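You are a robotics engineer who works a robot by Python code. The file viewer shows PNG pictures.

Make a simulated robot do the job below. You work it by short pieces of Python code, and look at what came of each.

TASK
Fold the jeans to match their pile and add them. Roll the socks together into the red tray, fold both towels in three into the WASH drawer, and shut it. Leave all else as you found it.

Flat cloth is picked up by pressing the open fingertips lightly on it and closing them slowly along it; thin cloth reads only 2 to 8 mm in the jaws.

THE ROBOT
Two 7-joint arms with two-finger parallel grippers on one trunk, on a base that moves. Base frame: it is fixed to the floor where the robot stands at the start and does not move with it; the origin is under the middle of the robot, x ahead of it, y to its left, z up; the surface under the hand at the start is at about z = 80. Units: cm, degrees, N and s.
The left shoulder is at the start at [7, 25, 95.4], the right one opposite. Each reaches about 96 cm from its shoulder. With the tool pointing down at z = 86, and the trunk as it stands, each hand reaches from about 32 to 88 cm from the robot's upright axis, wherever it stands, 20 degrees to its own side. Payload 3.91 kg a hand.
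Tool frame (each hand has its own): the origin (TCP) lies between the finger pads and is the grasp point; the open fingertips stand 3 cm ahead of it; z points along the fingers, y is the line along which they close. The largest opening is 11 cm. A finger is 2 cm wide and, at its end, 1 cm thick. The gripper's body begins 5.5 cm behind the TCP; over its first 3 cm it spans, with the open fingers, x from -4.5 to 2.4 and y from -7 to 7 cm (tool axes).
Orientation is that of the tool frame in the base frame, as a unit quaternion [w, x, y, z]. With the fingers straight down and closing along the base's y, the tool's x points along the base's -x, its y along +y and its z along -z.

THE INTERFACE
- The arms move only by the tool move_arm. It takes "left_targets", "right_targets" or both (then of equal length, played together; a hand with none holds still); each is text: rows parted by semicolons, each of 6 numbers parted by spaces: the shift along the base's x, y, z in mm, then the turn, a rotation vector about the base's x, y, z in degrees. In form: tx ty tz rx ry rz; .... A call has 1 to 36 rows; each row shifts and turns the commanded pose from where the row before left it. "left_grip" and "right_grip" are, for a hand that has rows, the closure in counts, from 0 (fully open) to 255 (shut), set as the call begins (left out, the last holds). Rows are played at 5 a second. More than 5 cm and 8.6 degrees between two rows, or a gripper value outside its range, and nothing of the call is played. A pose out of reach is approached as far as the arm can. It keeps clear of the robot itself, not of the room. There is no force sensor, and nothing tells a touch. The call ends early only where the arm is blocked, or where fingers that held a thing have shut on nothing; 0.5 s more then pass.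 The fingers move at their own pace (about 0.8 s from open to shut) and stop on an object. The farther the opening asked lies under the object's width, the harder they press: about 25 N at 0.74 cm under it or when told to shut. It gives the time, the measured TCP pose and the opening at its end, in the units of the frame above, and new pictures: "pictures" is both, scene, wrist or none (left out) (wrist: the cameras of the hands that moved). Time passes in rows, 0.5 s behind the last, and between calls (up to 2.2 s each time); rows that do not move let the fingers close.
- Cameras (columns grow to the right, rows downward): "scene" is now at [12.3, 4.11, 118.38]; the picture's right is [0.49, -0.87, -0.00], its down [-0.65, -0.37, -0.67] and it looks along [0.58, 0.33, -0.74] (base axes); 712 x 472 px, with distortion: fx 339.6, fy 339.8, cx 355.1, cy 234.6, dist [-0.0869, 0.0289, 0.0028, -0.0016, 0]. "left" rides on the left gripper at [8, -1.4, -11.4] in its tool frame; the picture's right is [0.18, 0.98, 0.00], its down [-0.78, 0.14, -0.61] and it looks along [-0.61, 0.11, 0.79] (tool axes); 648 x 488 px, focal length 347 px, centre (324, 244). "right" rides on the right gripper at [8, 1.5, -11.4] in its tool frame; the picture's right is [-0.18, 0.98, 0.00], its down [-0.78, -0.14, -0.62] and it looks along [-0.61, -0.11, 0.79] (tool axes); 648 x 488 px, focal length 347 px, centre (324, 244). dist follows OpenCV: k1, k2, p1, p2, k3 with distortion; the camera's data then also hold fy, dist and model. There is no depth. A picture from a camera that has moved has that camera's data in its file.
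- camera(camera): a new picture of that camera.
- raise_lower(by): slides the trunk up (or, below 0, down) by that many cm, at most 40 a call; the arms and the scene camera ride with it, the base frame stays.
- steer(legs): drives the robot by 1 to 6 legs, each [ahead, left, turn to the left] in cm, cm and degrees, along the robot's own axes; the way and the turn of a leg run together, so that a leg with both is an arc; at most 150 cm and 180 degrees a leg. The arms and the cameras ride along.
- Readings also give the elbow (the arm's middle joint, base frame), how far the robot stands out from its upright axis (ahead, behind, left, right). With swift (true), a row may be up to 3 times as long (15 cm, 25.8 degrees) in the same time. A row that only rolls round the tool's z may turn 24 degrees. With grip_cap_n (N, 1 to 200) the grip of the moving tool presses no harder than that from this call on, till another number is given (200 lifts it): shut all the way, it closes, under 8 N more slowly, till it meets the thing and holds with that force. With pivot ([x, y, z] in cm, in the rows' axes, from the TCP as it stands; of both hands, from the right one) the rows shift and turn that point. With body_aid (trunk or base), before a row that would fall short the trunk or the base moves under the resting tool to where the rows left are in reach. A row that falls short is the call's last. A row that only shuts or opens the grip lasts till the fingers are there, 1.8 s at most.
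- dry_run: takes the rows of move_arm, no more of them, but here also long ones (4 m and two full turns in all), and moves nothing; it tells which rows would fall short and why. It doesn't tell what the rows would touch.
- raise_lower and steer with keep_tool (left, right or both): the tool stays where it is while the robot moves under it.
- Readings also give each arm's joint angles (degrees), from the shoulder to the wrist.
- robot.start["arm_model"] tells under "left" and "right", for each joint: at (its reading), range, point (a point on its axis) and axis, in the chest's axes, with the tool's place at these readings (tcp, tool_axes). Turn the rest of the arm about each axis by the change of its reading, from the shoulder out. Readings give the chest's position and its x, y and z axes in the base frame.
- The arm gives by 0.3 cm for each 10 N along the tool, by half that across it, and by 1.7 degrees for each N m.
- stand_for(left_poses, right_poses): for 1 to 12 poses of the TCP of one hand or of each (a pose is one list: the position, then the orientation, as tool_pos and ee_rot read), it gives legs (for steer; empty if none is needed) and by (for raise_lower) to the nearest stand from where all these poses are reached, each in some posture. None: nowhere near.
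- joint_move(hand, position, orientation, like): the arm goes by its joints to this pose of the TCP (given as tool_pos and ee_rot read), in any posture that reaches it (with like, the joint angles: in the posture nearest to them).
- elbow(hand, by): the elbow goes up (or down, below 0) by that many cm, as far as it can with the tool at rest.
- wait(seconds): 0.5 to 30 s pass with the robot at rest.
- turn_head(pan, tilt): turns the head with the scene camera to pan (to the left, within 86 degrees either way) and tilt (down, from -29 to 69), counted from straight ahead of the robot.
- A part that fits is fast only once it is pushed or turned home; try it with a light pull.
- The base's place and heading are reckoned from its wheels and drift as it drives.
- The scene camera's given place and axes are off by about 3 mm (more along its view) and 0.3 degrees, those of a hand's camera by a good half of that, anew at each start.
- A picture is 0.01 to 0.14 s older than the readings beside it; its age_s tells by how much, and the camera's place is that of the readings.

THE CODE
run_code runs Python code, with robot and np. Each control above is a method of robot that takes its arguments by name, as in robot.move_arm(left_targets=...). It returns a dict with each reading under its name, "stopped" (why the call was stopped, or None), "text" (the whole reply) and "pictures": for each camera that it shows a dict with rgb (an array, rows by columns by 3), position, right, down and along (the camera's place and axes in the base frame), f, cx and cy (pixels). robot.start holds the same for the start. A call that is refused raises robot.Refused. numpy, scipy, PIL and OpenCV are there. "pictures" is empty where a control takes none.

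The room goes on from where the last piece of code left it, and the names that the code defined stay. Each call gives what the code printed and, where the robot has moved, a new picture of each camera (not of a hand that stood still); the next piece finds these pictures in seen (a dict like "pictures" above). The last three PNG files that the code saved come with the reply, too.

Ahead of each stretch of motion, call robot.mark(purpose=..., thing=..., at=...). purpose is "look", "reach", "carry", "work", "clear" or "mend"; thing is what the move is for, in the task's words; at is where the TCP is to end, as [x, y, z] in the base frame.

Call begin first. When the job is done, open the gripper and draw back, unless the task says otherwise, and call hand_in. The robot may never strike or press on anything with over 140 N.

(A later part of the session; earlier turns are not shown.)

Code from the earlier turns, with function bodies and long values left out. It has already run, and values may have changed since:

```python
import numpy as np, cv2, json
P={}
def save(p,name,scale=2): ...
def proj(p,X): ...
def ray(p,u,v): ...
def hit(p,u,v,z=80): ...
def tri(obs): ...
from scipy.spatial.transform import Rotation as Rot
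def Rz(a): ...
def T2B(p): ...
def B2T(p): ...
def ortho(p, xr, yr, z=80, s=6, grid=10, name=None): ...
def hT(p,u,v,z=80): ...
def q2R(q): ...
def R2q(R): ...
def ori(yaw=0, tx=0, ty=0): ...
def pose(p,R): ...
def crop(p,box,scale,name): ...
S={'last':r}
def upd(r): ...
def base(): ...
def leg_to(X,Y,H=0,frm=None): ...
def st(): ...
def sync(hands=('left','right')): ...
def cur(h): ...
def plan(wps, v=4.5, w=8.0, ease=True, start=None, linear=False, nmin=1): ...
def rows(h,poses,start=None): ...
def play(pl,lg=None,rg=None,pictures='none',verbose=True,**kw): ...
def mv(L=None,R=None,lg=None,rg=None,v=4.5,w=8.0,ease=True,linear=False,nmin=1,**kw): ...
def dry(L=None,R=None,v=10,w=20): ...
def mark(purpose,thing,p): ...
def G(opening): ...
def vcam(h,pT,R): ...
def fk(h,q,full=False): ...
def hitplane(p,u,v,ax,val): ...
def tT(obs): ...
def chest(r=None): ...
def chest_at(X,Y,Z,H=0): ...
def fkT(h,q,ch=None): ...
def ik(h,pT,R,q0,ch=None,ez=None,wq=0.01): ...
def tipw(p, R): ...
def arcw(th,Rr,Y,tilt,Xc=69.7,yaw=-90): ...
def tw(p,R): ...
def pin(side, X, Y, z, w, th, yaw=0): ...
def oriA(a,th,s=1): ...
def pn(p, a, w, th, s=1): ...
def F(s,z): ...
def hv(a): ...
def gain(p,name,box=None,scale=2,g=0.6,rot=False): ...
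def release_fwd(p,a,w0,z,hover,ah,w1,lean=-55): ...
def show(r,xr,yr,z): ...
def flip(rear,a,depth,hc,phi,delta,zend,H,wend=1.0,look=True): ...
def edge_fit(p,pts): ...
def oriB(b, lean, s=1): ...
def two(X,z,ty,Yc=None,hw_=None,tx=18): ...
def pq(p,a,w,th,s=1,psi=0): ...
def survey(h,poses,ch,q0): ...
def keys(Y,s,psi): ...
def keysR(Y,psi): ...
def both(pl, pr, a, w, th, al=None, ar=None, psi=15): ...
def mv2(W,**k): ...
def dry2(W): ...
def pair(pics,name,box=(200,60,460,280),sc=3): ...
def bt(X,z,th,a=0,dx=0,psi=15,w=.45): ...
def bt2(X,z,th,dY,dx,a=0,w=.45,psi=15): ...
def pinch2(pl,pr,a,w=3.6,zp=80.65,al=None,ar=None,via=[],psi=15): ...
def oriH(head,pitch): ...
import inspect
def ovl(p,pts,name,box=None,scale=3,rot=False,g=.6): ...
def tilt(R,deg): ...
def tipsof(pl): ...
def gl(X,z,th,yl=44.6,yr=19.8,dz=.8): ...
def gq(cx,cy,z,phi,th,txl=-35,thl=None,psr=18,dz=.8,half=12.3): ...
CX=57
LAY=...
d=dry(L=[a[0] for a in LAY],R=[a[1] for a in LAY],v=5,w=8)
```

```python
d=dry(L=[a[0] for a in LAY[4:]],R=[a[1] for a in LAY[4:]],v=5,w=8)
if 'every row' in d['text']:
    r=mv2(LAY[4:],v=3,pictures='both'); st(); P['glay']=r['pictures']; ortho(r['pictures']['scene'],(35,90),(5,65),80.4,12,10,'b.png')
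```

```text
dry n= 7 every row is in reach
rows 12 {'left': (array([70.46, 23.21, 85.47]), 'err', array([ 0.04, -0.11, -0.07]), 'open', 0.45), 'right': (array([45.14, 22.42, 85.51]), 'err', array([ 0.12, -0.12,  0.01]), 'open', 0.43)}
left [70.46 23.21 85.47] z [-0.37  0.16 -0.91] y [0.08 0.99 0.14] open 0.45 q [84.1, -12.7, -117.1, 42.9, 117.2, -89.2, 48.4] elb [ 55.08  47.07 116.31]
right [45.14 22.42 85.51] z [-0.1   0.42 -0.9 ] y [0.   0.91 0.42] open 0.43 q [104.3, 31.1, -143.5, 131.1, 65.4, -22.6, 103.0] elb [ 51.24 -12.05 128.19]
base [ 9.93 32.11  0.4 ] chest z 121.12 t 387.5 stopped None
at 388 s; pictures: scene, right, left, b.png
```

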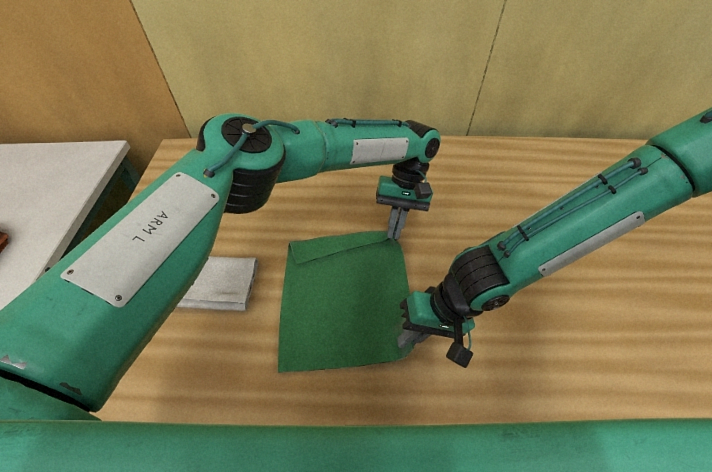

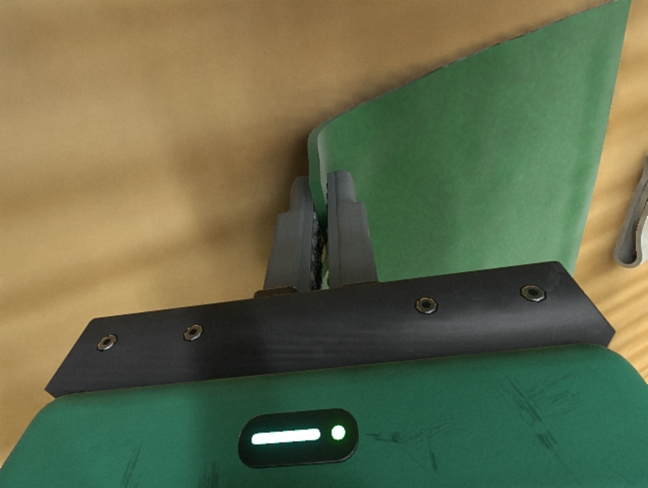

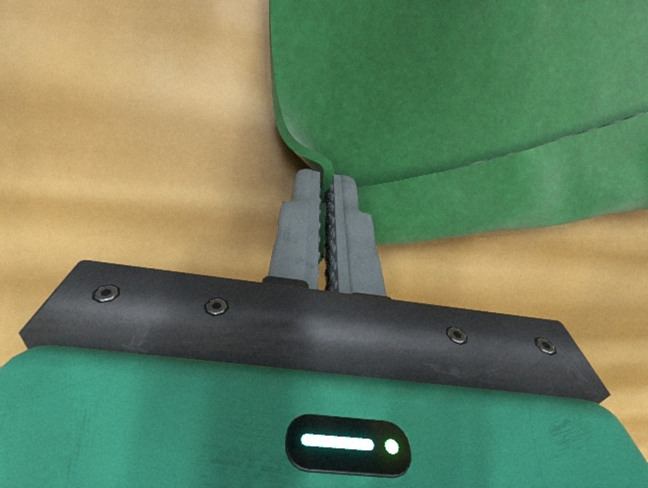

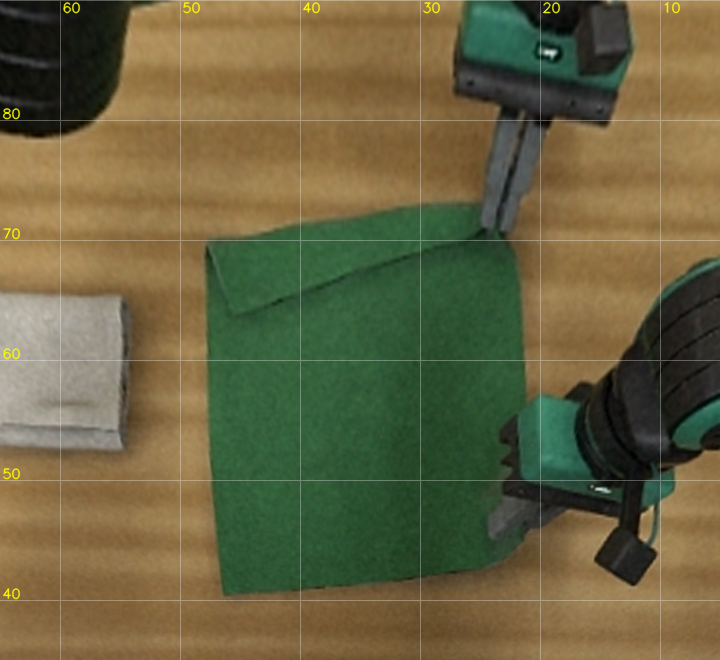

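```python
gain(P['glay']['left'],'a.png',(220,60,520,300),4,.7); gain(P['glay']['scene'],'b.png',(340,190,430,280),8,.6)
```

```text
at 388 s; pictures: a.png, b.png
```

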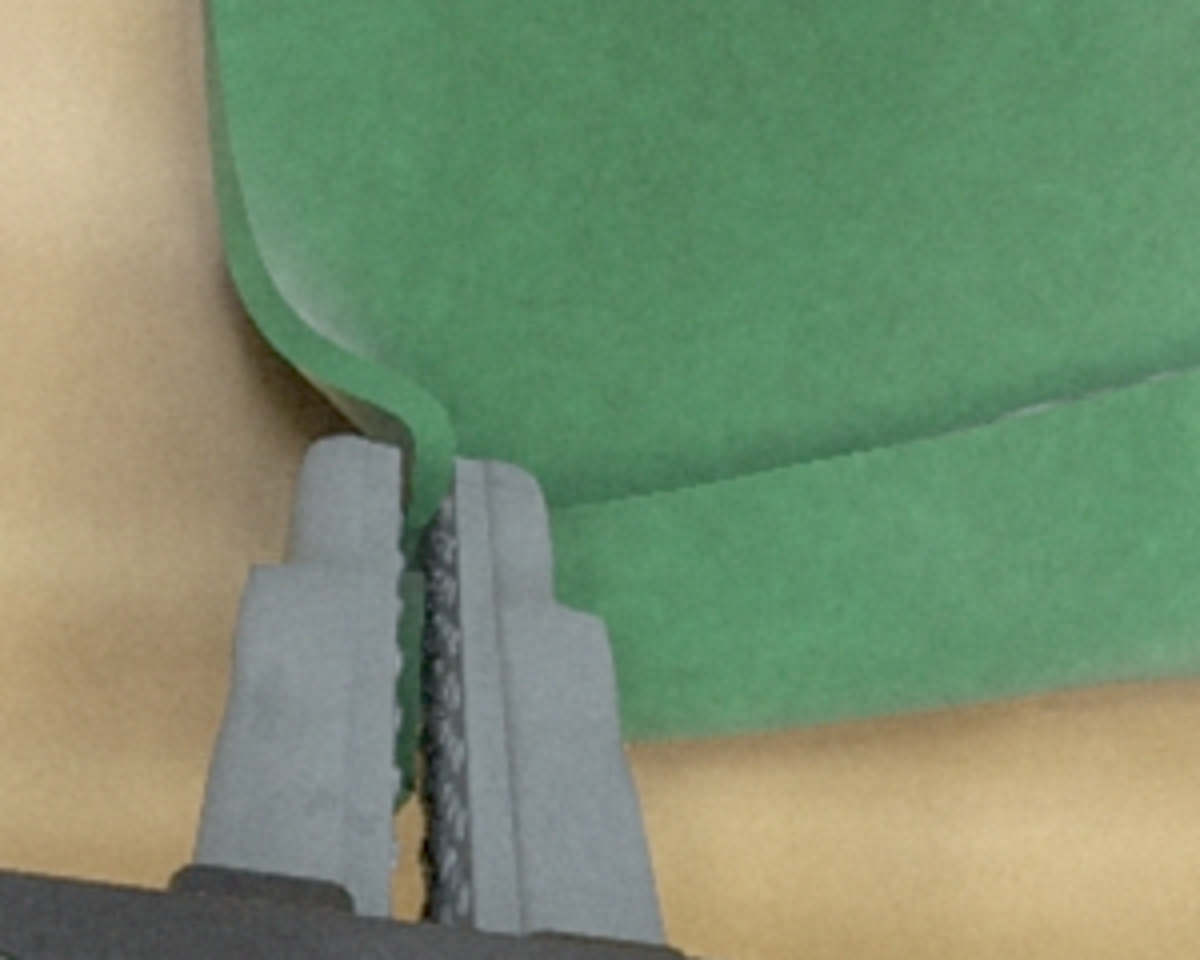

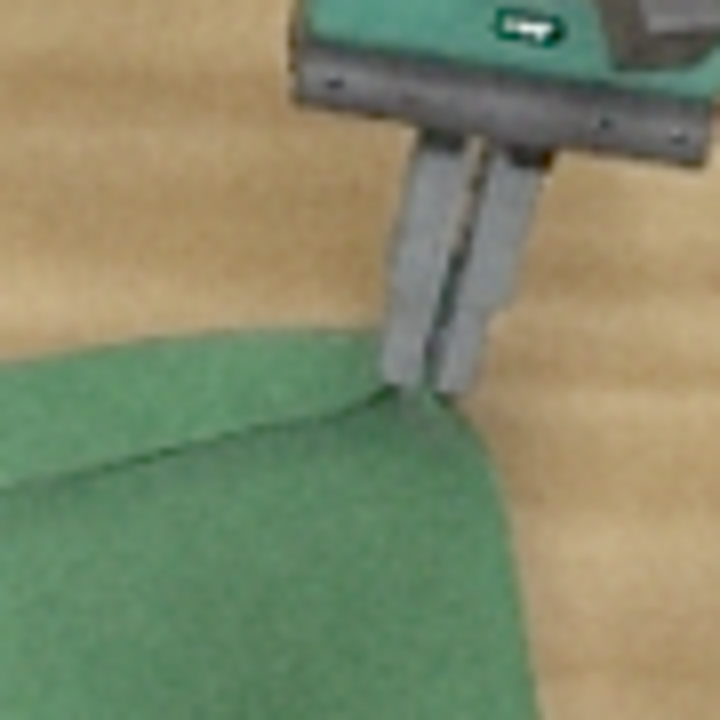

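```python
pl_,Rl=cur('left'); pr_,Rr=cur('right')
mark('clear','green towel',pl_+[-1,-3,3])
W1=[((pl_+[0,-.5,-.4],Rl),(pr_+[0,-.5,-.5],Rr))]
W2=[((pl_+[-.5,-2.2,-.3],Rl),(pr_+[0,-3.5,-.3],Rr)),((pl_+[-1.0,-2.2,4],Rl),(pr_+[0,-4.5,3.5],Rr))]
PRE=both([69,44.5,91],[71,23,91],0,3.6,4)
W3=[(tw([69,33,92],ori(-45,-5,5)),tw([54,19,92],ori(40,15,0))),PRE]
d=dry2(W1+W2+W3); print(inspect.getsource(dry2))
if 'every row' in d['text']:
    mv2(W1,lg=G(2.2),rg=G(2.2),nmin=2,ease=False)
    mv2(W2,v=2.5,ease=False)
    mark('reach','green towel',PRE[0][0])
    r=mv2(W3,lg=G(3.6),rg=G(3.6),pictures='both'); st(); P['g1']=r['pictures']; ortho(r['pictures']['scene'],(35,90),(5,65),80.4,12,10,'b.png')
```

```text
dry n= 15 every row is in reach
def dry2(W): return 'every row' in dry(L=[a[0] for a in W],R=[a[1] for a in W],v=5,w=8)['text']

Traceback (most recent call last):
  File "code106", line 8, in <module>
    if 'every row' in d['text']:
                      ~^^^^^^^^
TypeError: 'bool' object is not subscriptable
at 388 s; pictures: scene
```

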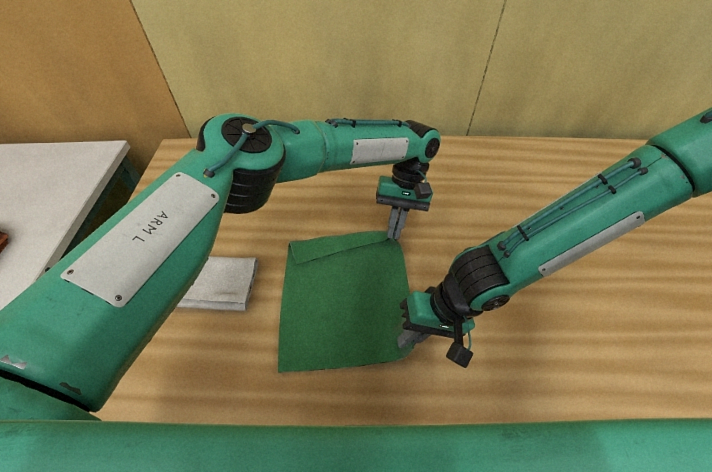

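```python
mv2(W1,lg=G(2.2),rg=G(2.2),nmin=2,ease=False)
mv2(W2,v=2.5,ease=False)
mark('reach','green towel',PRE[0][0])
r=mv2(W3,lg=G(3.6),rg=G(3.6),pictures='both'); st(); P['g1']=r['pictures']; ortho(r['pictures']['scene'],(35,90),(5,65),80.4,12,10,'b.png')
```

```text
rows 2 {'left': (array([70.47, 22.75, 85.06]), 'err', array([ 0.05, -0.06, -0.08]), 'open', 2.25), 'right': (array([45.09, 21.99, 85.01]), 'err', array([ 0.07, -0.05,  0.01]), 'open', 2.23)}
rows 4 {'left': (array([69.48, 21.04, 89.46]), 'err', array([ 0.06, -0.08, -0.08]), 'open', 2.25), 'right': (array([45.13, 18.01, 89.04]), 'err', array([ 0.11, -0.03,  0.04]), 'open', 2.23)}
rows 14 {'left': (array([67.03, 45.28, 93.69]), 'err', array([ 0.03,  0.01, -0.08]), 'open', 3.55), 'right': (array([69.16, 22.17, 93.78]), 'err', array([ 0.16, -0.06,  0.01]), 'open', 3.53)}
left [67.03 45.28 93.69] z [ 0.07 -0.26 -0.96] y [1.   0.   0.07] open 3.55 q [95.4, 39.3, -110.6, 105.6, 92.4, -56.8, -26.4] elb [ 48.67  81.46 123.5 ]
right [69.16 22.17 93.78] z [ 0.07  0.26 -0.96] y [-1.   -0.   -0.07] open 3.53 q [100.1, 33.4, -116.9, 101.0, 97.9, -52.5, -27.2] elb [ 51.07 -12.92 126.32]
base [ 9.93 32.11  0.4 ] chest z 121.1 t 393.7 stopped None
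at 394 s; pictures: scene, right, left, b.png
```

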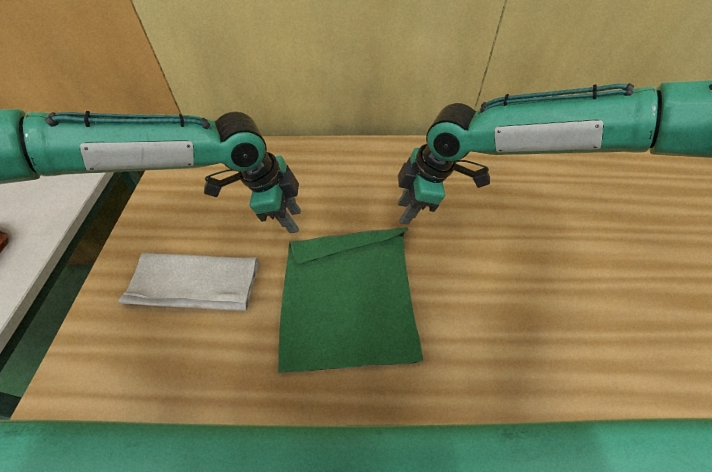

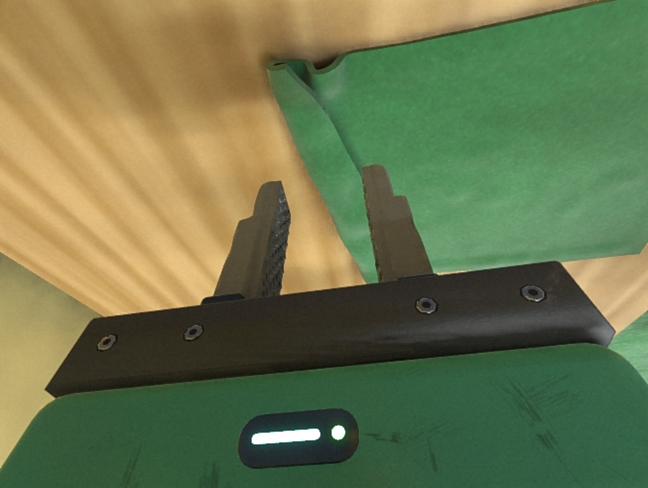

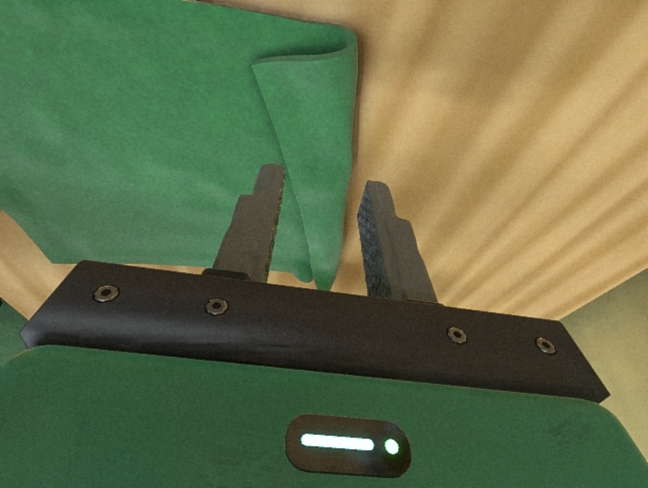

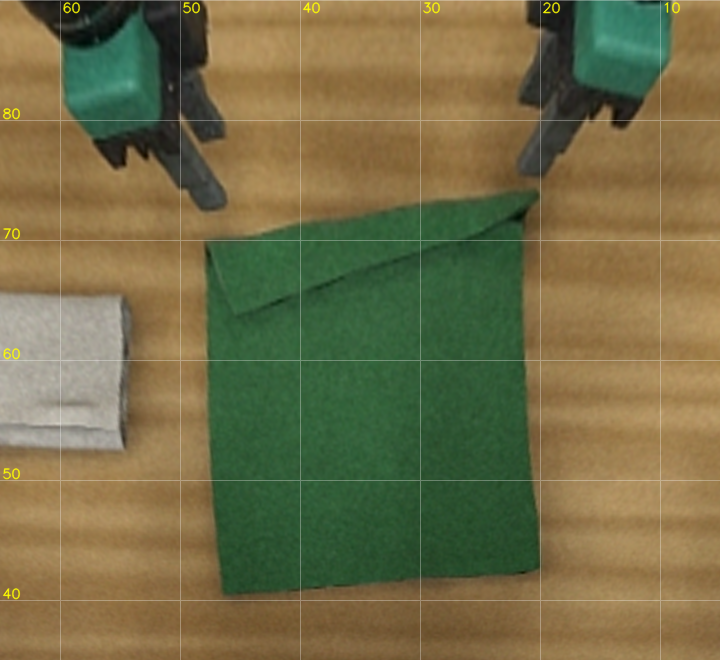

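```python
g=P['g1']
gain(g['right'],'a.png',(240,30,420,200),6,.7); gain(g['left'],'b.png',(220,0,400,300),3,.7); gain(g['scene'],'c.png',(360,215,430,265),12,.6)
```

```text
at 394 s; pictures: a.png, b.png, c.png
```

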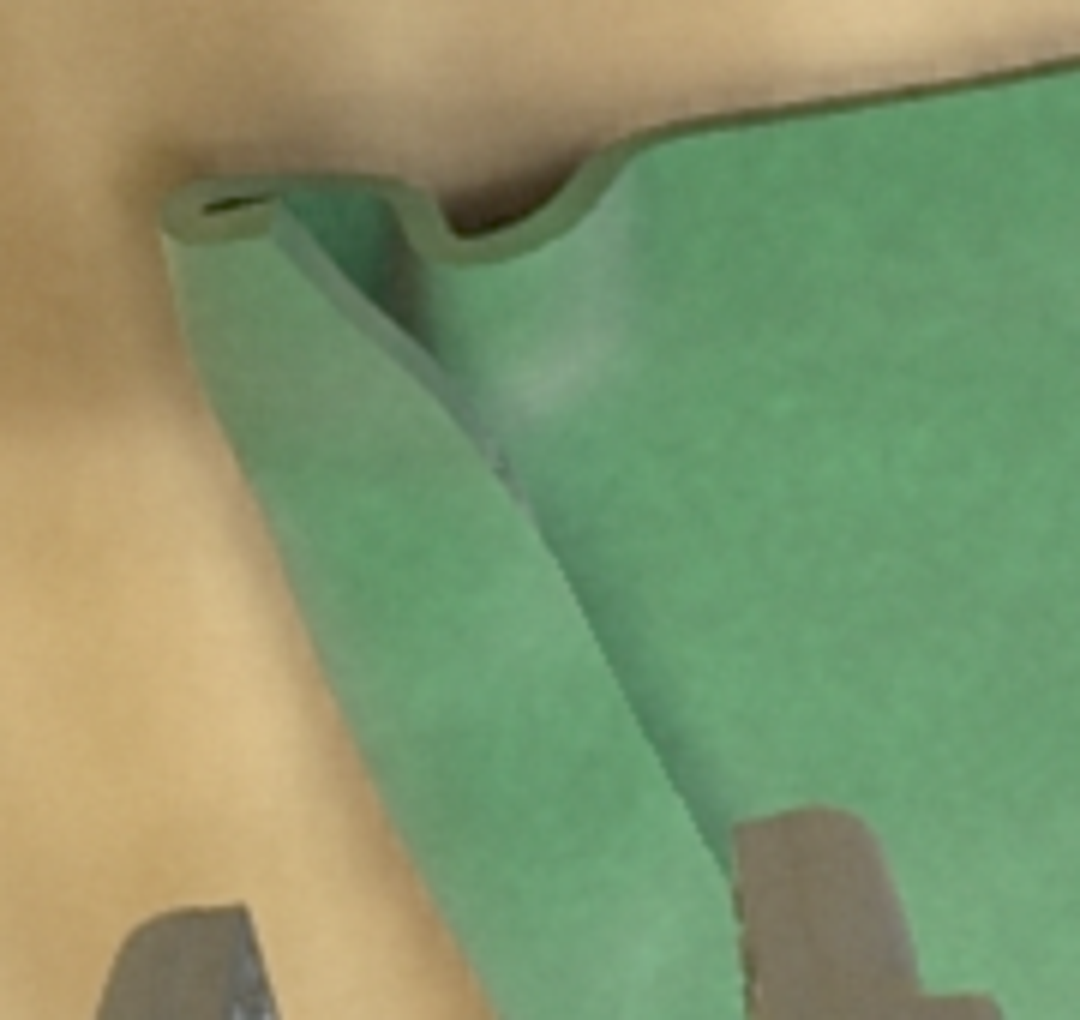

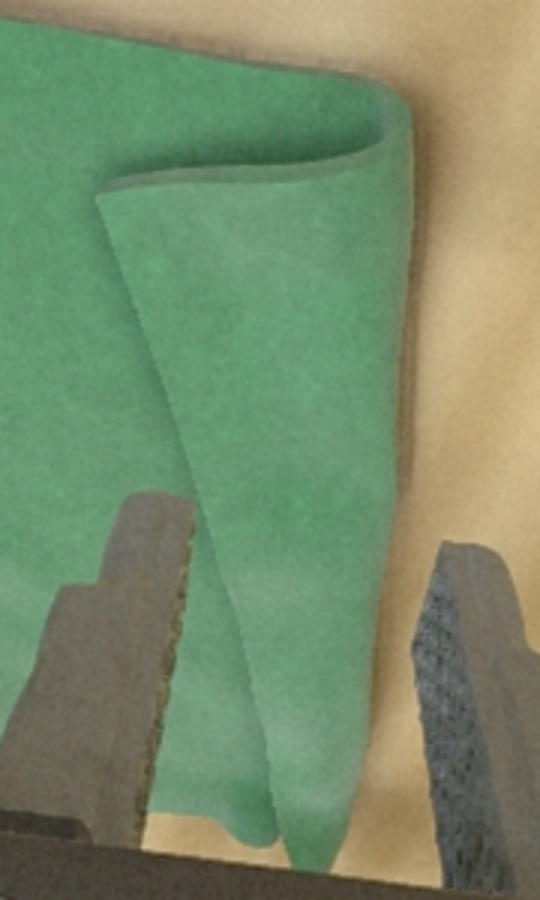

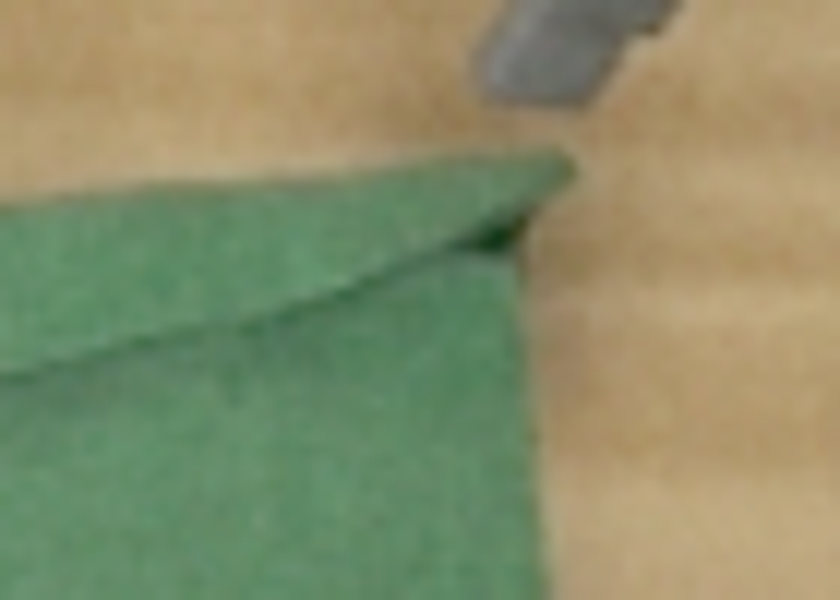

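```python
gain(g['scene'],'c.png',(275,230,325,275),16,.6)
for z in (81,81.5,82): print(z,hT(g['left'],252.3,64.5,z),hT(g['left'],270,114,z),hT(g['left'],286,167,z),hT(g['left'],307,248,z))
for z in (81,81.5): print('fold',hT(g['left'],357,40,z),hT(g['left'],352,150,z))
print('side',hT(g['left'],220,6,80.5),hT(g['left'],330,24,80.5))
for z in (81,81.5,82): print(z,hT(g['scene'],296.5,264.3,z))
```

```text
81 [63.04 44.9  81.  ] [64.28 41.68 81.  ] [65.77 37.13 81.  ] [68.93 26.39 81.  ]
81.5 [63.09 45.16 81.5 ] [64.29 42.02 81.5 ] [65.75 37.57 81.5 ] [68.83 27.08 81.5 ]
82 [63.13 45.42 82.  ] [64.31 42.35 82.  ] [65.74 38.01 82.  ] [68.74 27.77 82.  ]
fold [69.   47.31 81.  ] [70.6  39.58 81.  ]
fold [68.91 47.51 81.5 ] [70.47 39.96 81.5 ]
side [61.22 47.58 80.5 ] [67.35 47.69 80.5 ]
81 [63.17 45.37 81.  ]
81.5 [62.85 45.27 81.5 ]
82 [62.53 45.16 82.  ]
at 394 s; pictures: c.png
```

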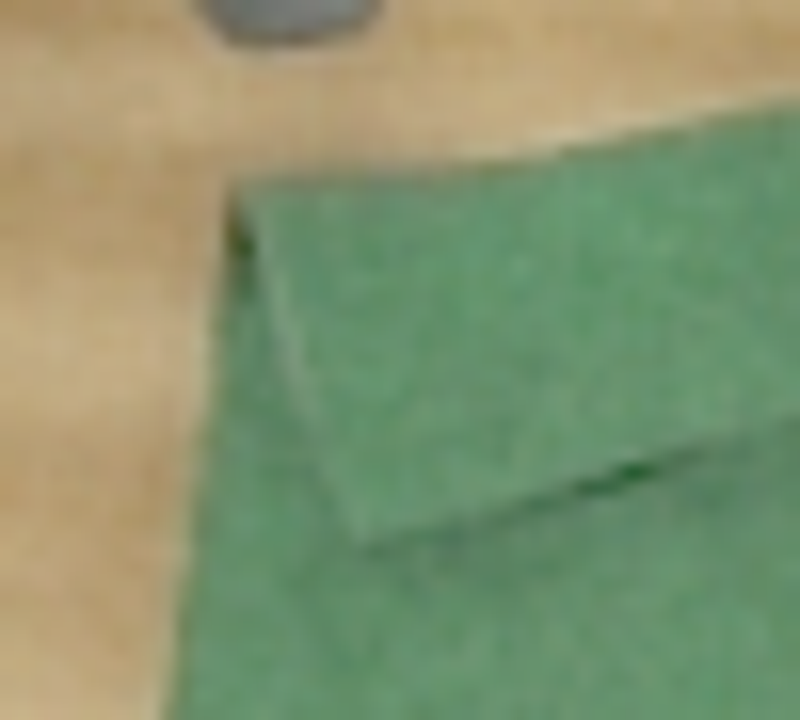

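```python
PL=[66.68,43.69]
f=lambda z,w,th: pq([*PL,z],19,w,th,1,-5)
mark('reach','green towel',f(80.9,3.8,3)[0])
mv(L=[f(83,3.8,3)],lg=G(3.8))
r=mv(L=[f(80.9,3.8,3)],v=1.1,pictures='wrist'); gain(r['pictures']['left'],'a.png',(200,80,460,300),4,.7)
try: mv(L=[f(80.9,2.1,5)],lg=G(2.1),ease=False)
except RuntimeError:
    if 'held thing' not in S['last']['stopped']: raise
r=mv(L=[f(81.0,.45,12)],lg=255,ease=False,nmin=2,pictures='both'); gain(r['pictures']['left'],'b.png',(200,80,460,300),4,.7); st()
```

```text
rows 4 {'left': (array([64.7 , 43.19, 85.8 ]), 'err', array([ 0.04, -0.08, -0.09]), 'open', 3.85)}
rows 2 {'left': (array([64.72, 43.22, 83.81]), 'err', array([ 0.07, -0.05,  0.02]), 'open', 3.85)}
rows 1 {'left': (array([65.43, 43.41, 83.76]), 'err', array([ 0.07, -0.1 , -0.03]), 'open', 1.88)}
rows 2 {'left': (array([65.87, 43.6 , 83.81]), 'err', array([ 0.07, -0.06, -0.07]), 'open', 0.85)}
left [65.87 43.6  83.81] z [ 0.22 -0.02 -0.98] y [0.93 0.32 0.2 ] open 0.85 q [90.8, 28.6, -120.0, 105.1, 67.7, -58.3, 13.9] elb [ 52.63  75.21 120.6 ]
right [69.08 22.12 93.75] z [ 0.07  0.26 -0.96] y [-1.   -0.   -0.07] open 3.53 q [100.1, 33.4, -116.9, 101.1, 97.8, -52.5, -27.2] elb [ 51.07 -12.92 126.21]
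base [ 9.93 32.11  0.4 ] chest z 121.06 t 397.1 stopped None
at 397 s; pictures: scene, left, a.png, b.png
```

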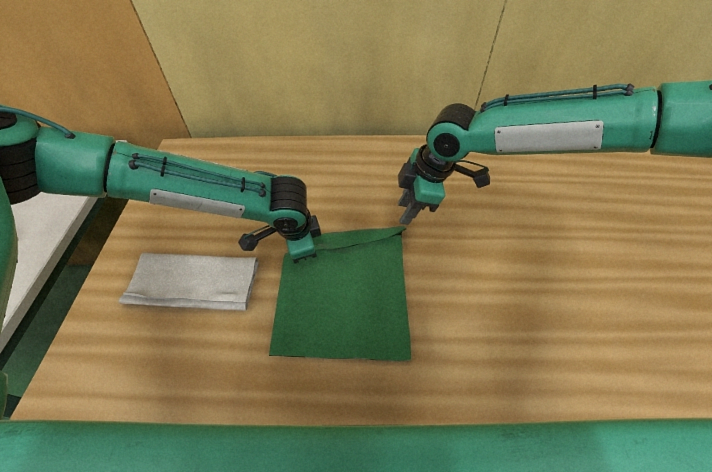

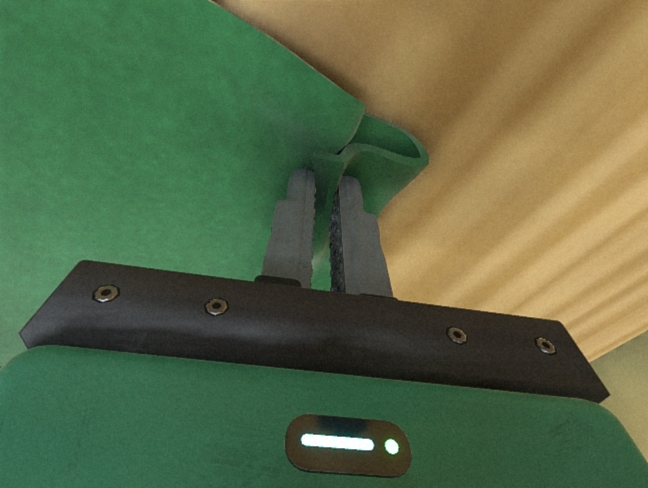

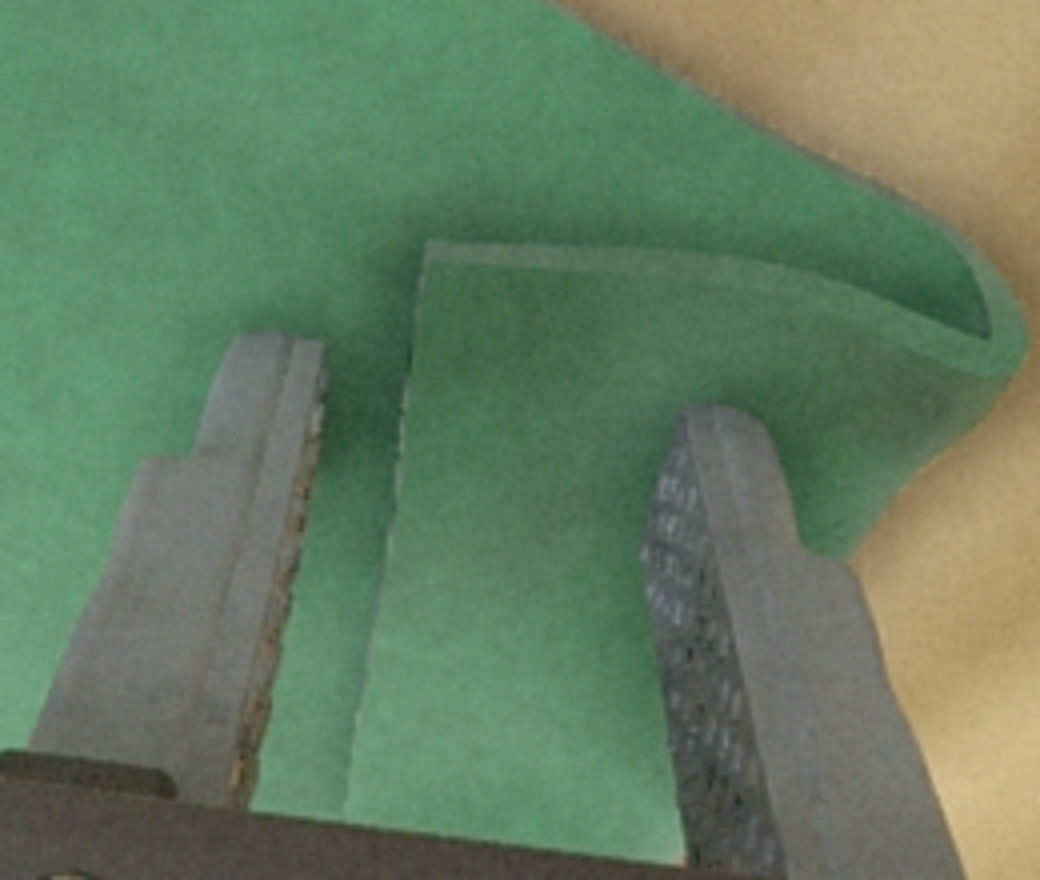

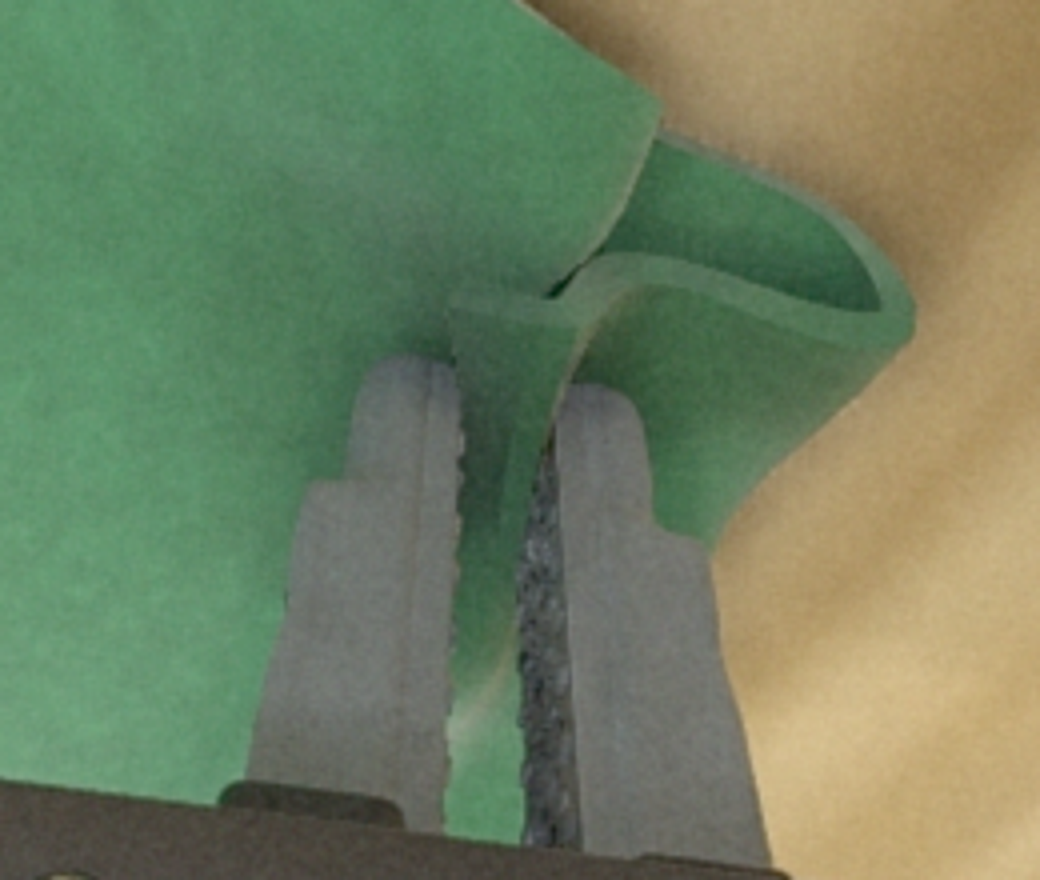

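```python
W=[pq([67.2,44.0,83.2],16,.8,6,1,-8),pq([69.8,44.9,84.2],8,.8,-6,1,-12)]
mark('work','green towel',pq([73.2,45.6,82],0,.8,-20,1,-15)[0])
r=mv(L=W,v=2,pictures='both'); gain(r['pictures']['left'],'b.png',(160,40,500,300),3,.7); st()
```

```text
rows 5 {'left': (array([69.71, 45.49, 87.13]), 'err', array([ 0.09, -0.01, -0.03]), 'open', 0.84)}
left [69.71 45.49 87.13] z [-0.07 -0.22 -0.97] y [ 0.98  0.14 -0.11] open 0.84 q [89.3, 33.1, -112.0, 91.7, 100.4, -59.3, -27.7] elb [ 51.17  77.92 120.  ]
right [69.11 22.16 93.74] z [ 0.07  0.26 -0.96] y [-1.   -0.   -0.07] open 3.53 q [100.0, 33.5, -116.7, 101.1, 97.6, -52.6, -27.1] elb [ 51.11 -13.02 126.2 ]
base [ 9.93 32.11  0.4 ] chest z 121.16 t 398.4 stopped None
at 399 s; pictures: scene, left, b.png
```

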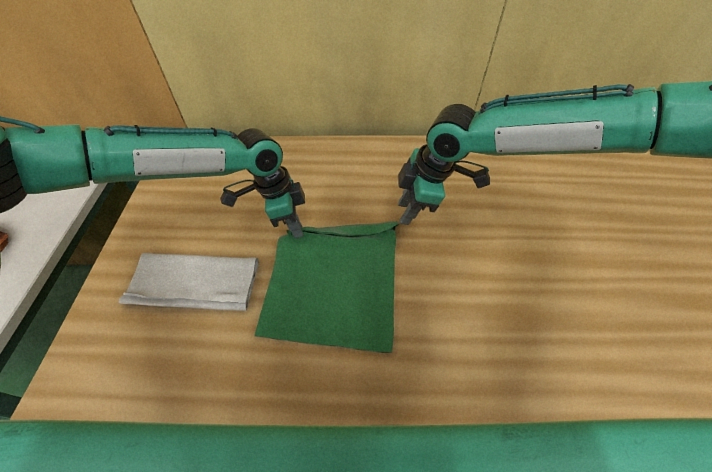

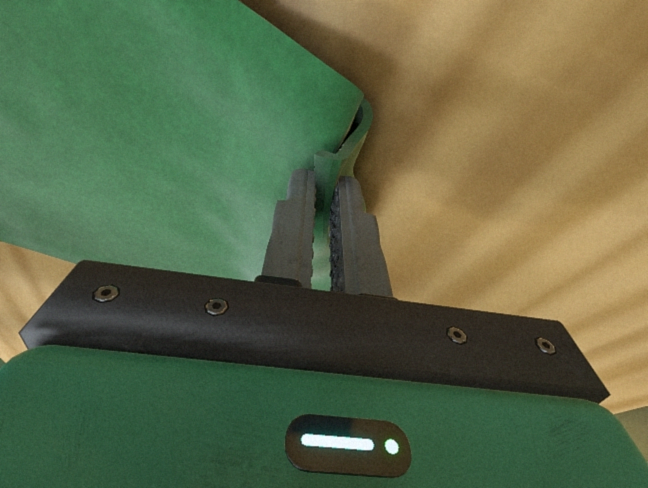

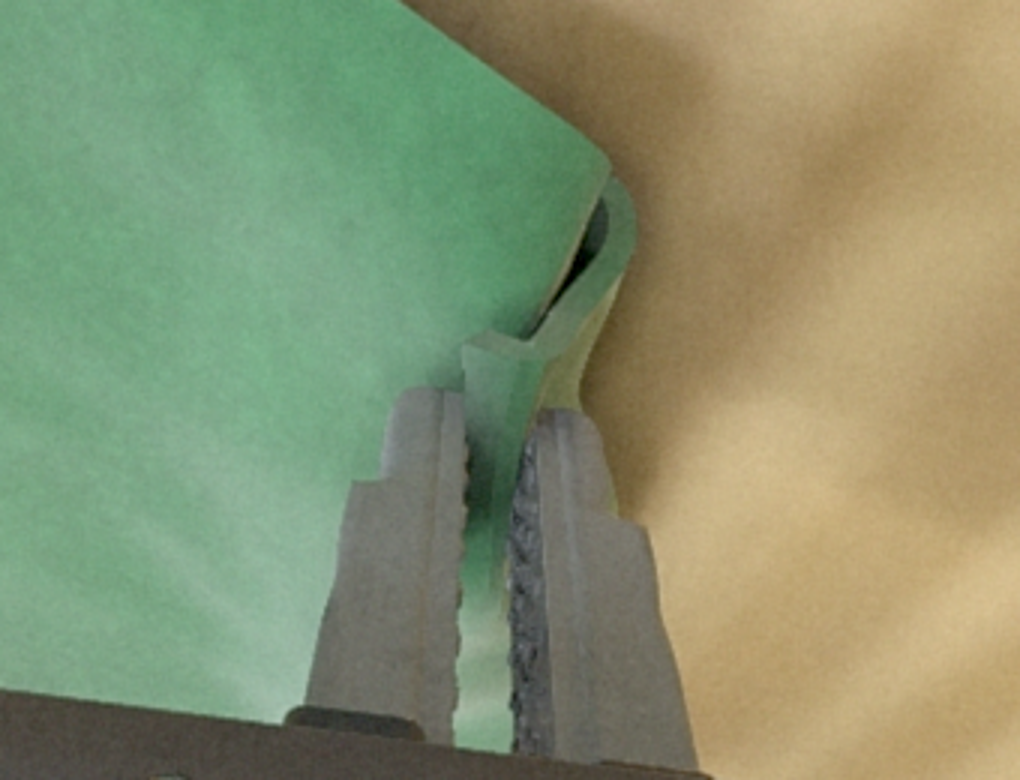

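```python
p=S['last']['pictures']['scene']
cl=hT(p,256,335.5,80.5); cr=hT(p,392,352,80.5); print(cl,cr,np.linalg.norm(cl-cr))
ed=(cl-cr)[:2]/np.linalg.norm((cl-cr)[:2]); nrm=np.array([ed[1],-ed[0]]); A=np.degrees(np.arctan2(nrm[1],nrm[0])); print(A)
pl0=cl[:2]+3*nrm-2.4*ed; pr0=cr[:2]+3*nrm+2.4*ed; print(pl0,pr0)
PRE=both([*pl0,87],[*pr0,87],A,3.6,4)
mark('mend','green towel',PRE[0][0])
W0=[pq([69.8,44.9,82.8],8,.8,-3,1,-12)]
WL=[pq([70.3,45,87.5],5,2.5,0,1,-14),pq([60,48,89.5],0,3.6,3,1,-15),PRE[0]]
pr_,Rr=cur('right')
WR=[(pr_+[-2,.5,0],Rr),pq([59,26,90.5],A/2,3.6,4,-1,15),PRE[1]]
if dry2(list(zip(WL,WR))):
    mv(L=W0,lg=G(3.0),nmin=2,ease=False)
    r=mv(L=WL,R=WR,lg=G(3.6),pictures='both'); st(); P['g2']=r['pictures']; ortho(r['pictures']['scene'],(35,90),(5,65),80.4,12,10,'b.png')
```

```text
[47.23 51.61 80.5 ] [44.21 25.61 80.5 ] 26.17210020744063
-6.6411659517855615
[49.93 48.87] [47.46 27.65]
dry n= 6 every row is in reach
rows 2 {'left': (array([69.6 , 45.46, 85.69]), 'err', array([ 0.13, -0.02, -0.06]), 'open', 3.03)}
rows 8 {'left': (array([48.05, 49.87, 89.71]), 'err', array([ 0.01, -0.01, -0.06]), 'open', 3.54), 'right': (array([45.43, 27.1 , 89.84]), 'err', array([ 0.04, -0.  ,  0.07]), 'open', 3.53)}
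left [48.05 49.87 89.71] z [ 0.03 -0.27 -0.96] y [ 0.99 -0.11  0.07] open 3.54 q [94.3, 53.9, -121.3, 135.3, 70.5, -53.1, -12.7] elb [ 41.51  88.86 122.12]
right [45.43 27.1  89.84] z [ 0.1   0.25 -0.96] y [-0.99  0.12 -0.07] open 3.53 q [95.8, 28.2, -122.1, 135.7, 59.1, -55.3, 32.6] elb [ 53.05  -9.8  123.8 ]
base [ 9.93 32.11  0.4 ] chest z 121.21 t 401.5 stopped None
at 402 s; pictures: scene, right, left, b.png
```

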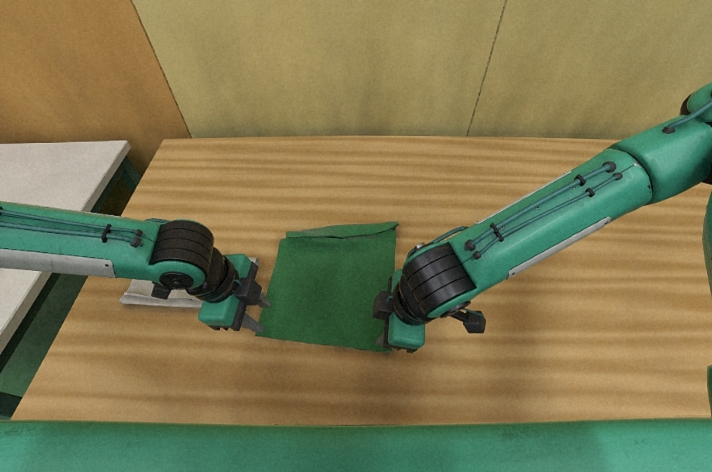

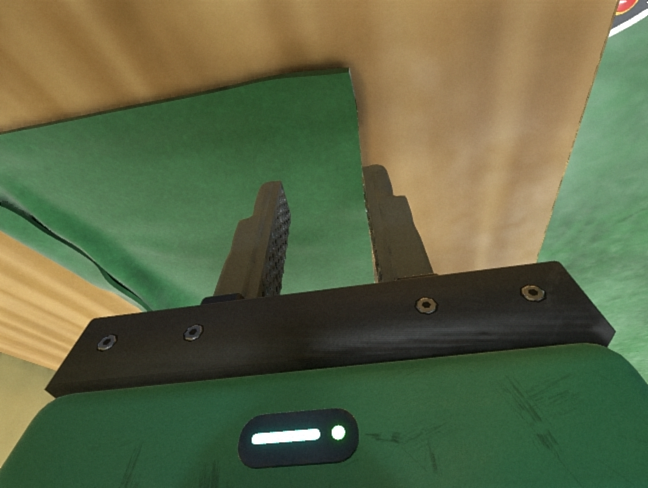

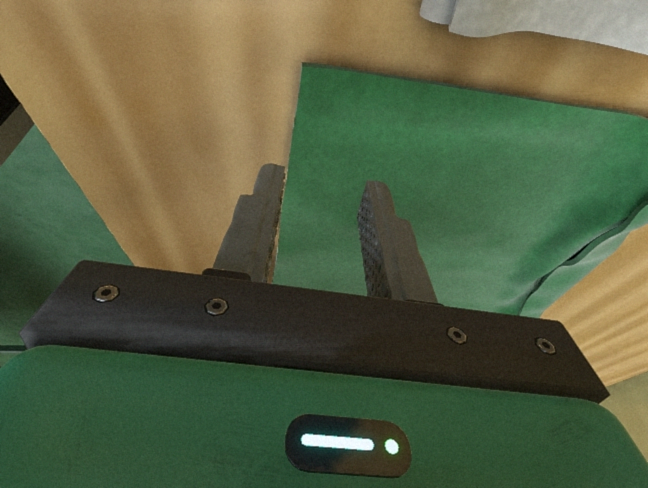

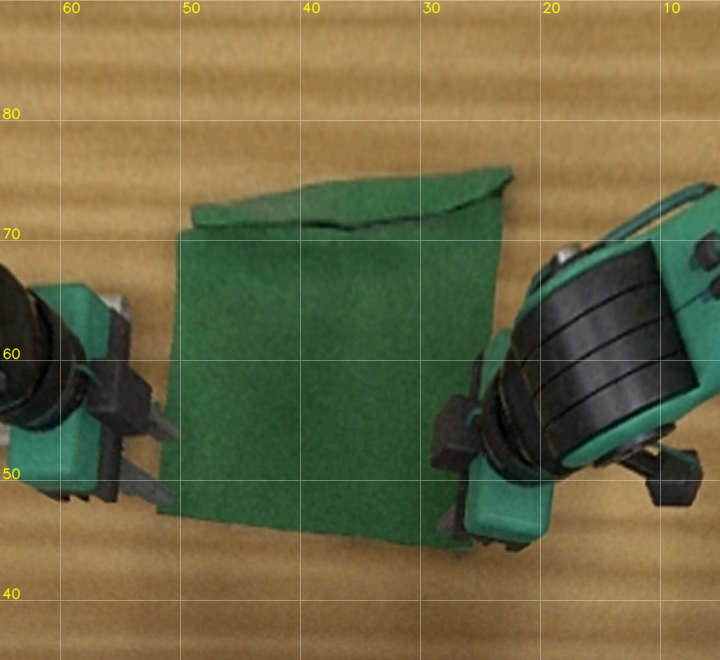

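```python
g=P['g2']
cl=hT(g['left'],302.5,63.5,80.5); el=hT(g['left'],289,160,80.5); cr=hT(g['right'],349,70,80.6); er=hT(g['right'],361,160,80.5)
print(cl,el,cr,er,np.linalg.norm(cl-cr))
ed=(cl-cr)[:2]/np.linalg.norm((cl-cr)[:2]); nrm=np.array([ed[1],-ed[0]]); A=np.degrees(np.arctan2(nrm[1],nrm[0])); print(A)
pl0=cl[:2]+3*nrm-2.3*ed; pr0=cr[:2]+3*nrm+2.3*ed; print(pl0,pr0,np.linalg.norm(pl0-pr0))
assert np.linalg.norm(pl0-[49.93,48.87])<1.2 and np.linalg.norm(pr0-[47.46,27.65])<1.2
mark('reach','green towel',both([*pl0,80.65],[*pr0,80.65],A,3.6,4)[0][0])
r=pinch2(pl0,pr0,A); st()
pair(r['pictures']['left'],r['pictures']['right'],'b.png') if False else None
gain(r['pictures']['left'],'a.png',(200,80,460,300),3,.7);gain(r['pictures']['right'],'b.png',(200,80,460,300),3,.7)
```

```text
[47.08 51.87 80.5 ] [46.25 45.56 80.5 ] [43.92 25.75 80.6 ] [44.54 31.8  80.5 ] 26.31141572166132
-6.884446428959511
[49.78 49.23] [47.18 27.67] 21.711225689391334
rows 1 {'left': (array([48.  , 50.26, 85.33]), 'err', array([ 0.11,  0.02, -0.09]), 'open', 3.54), 'right': (array([45.24, 27.12, 85.38]), 'err', array([ 0.14, -0.02, -0.04]), 'open', 3.53)}
rows 2 {'left': (array([47.97, 50.23, 83.55]), 'err', array([ 0.07, -0.01,  0.13]), 'open', 3.55), 'right': (array([45.22, 27.08, 83.46]), 'err', array([ 0.12, -0.06,  0.04]), 'open', 3.53)}
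rows 1 {'left': (array([48.37, 50.23, 83.59]), 'err', array([-0.17,  0.07,  0.19]), 'open', 2.0), 'right': (array([45.87, 27.02, 83.48]), 'err', array([ 0.12, -0.04,  0.08]), 'open', 1.81)}
rows 2 {'left': (array([49.15, 50.1 , 83.58]), 'err', array([0.09, 0.  , 0.09]), 'open', 0.47), 'right': (array([46.46, 26.97, 83.51]), 'err', array([ 0.19, -0.03,  0.02]), 'open', 0.48)}
left [49.15 50.1  83.58] z [ 0.17 -0.29 -0.94] y [ 0.97 -0.11  0.21] open 0.47 q [83.9, 53.7, -121.9, 132.3, 49.4, -49.4, -6.8] elb [ 41.34  88.73 117.4 ]
right [46.46 26.97 83.51] z [ 0.23  0.23 -0.95] y [-0.97  0.12 -0.21] open 0.48 q [86.5, 26.2, -125.7, 132.1, 40.2, -60.4, 38.6] elb [ 53.56  -8.63 117.71]
base [ 9.93 32.11  0.4 ] chest z 121.05 t 405.6 stopped None
at 406 s; pictures: scene, right, left, a.png, b.png
```

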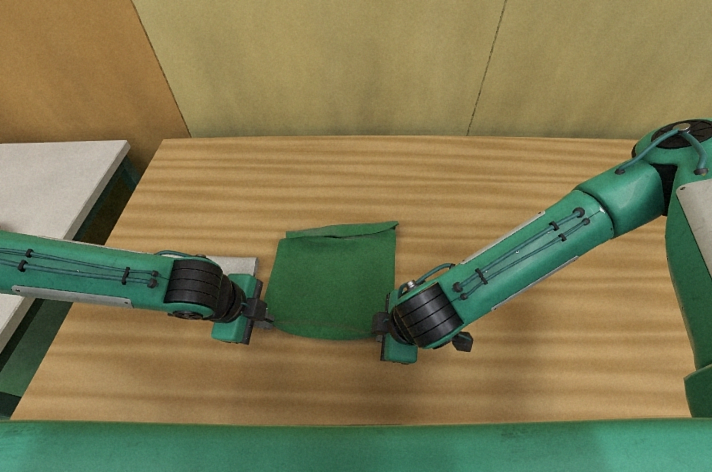

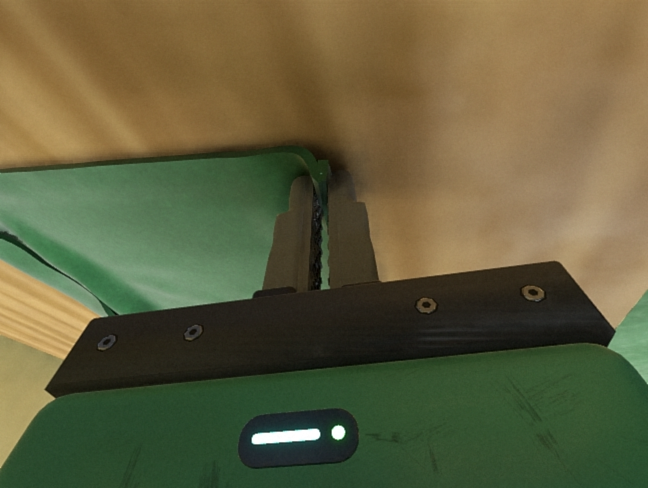

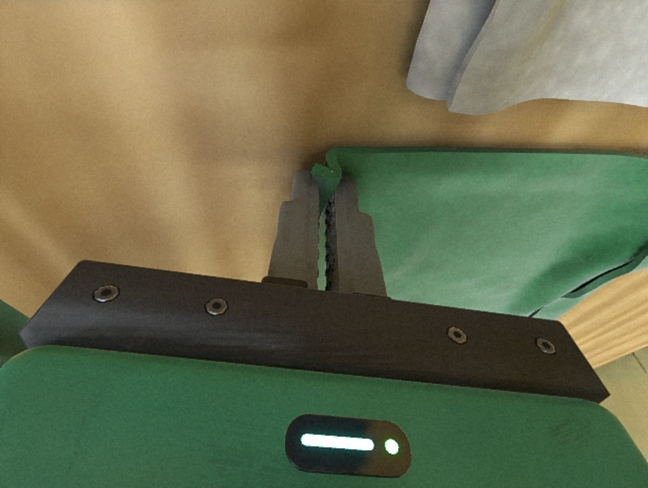

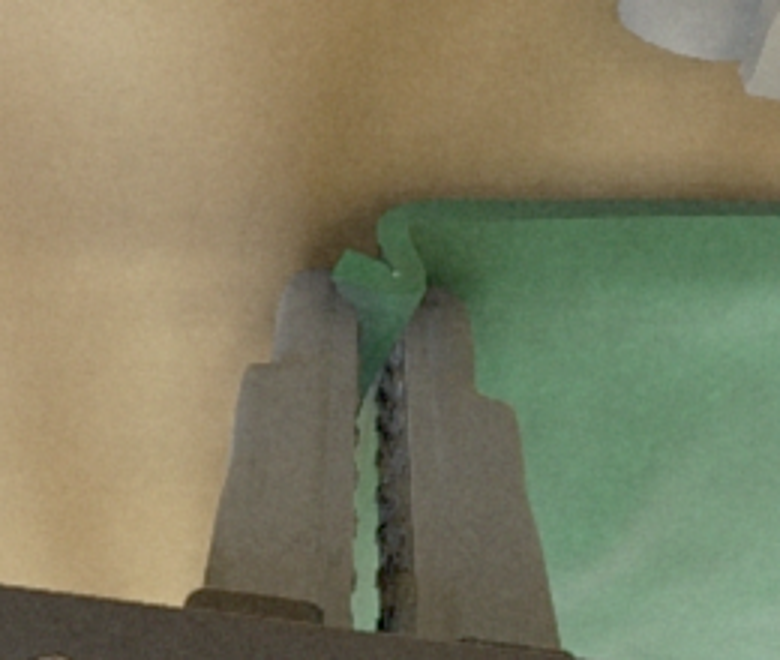

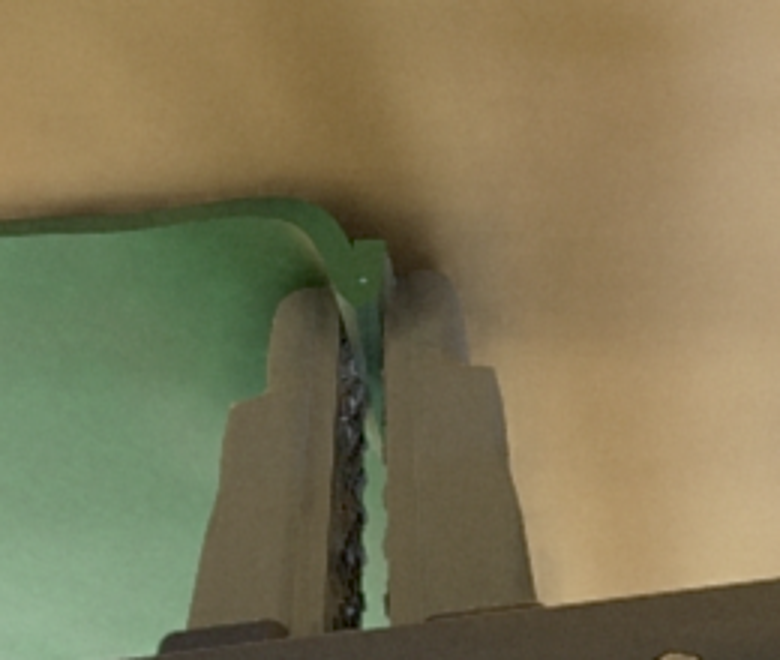

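```python
YL,YR=44.35,22.65
def bq(X,Yc,z,th,A=0,half=10.85,w=.45):
    e=np.array([-np.sin(np.radians(A)),np.cos(np.radians(A))]); c=np.array([X,Yc])
    return both([*(c+half*e),z],[*(c-half*e),z],A,w,th)
W=[bq(50.5,38,86,12,-6),bq(60,36,101,14,-3),bq(72,34.2,113,16,-1),bq(79.5,33.5,117,18,0)]
mark('mend','green towel',W[-1][0][0])
if dry2(W):
    r=mv2(W,v=4,pictures='both'); st(); P['g3']=r['pictures']; gain(r['pictures']['scene'],'b.png',(240,30,480,260),4)
```

```text
dry n= 10 every row is in reach
rows 14 {'left': (array([ 78.44,  45.09, 119.64]), 'err', array([ 0.05, -0.04, -0.05]), 'open', 0.42), 'right': (array([ 78.5 ,  21.8 , 119.65]), 'err', array([ 0.11, -0.07, -0.04]), 'open', 0.45)}
left [ 78.44  45.09 119.64] z [ 0.29 -0.26 -0.92] y [ 0.95 -0.    0.31] open 0.42 q [113.7, 33.7, -100.9, 87.7, 104.8, -70.5, -39.6] elb [ 48.24  78.06 134.61]
right [ 78.5   21.8  119.65] z [ 0.3   0.26 -0.92] y [-0.95  0.01 -0.31] open 0.45 q [118.0, 31.2, -107.3, 87.6, 108.2, -66.3, -38.1] elb [ 48.44 -11.56 137.09]
base [ 9.92 32.11  0.4 ] chest z 121.05 t 409.0 stopped None
at 409 s; pictures: scene, right, left, b.png
```

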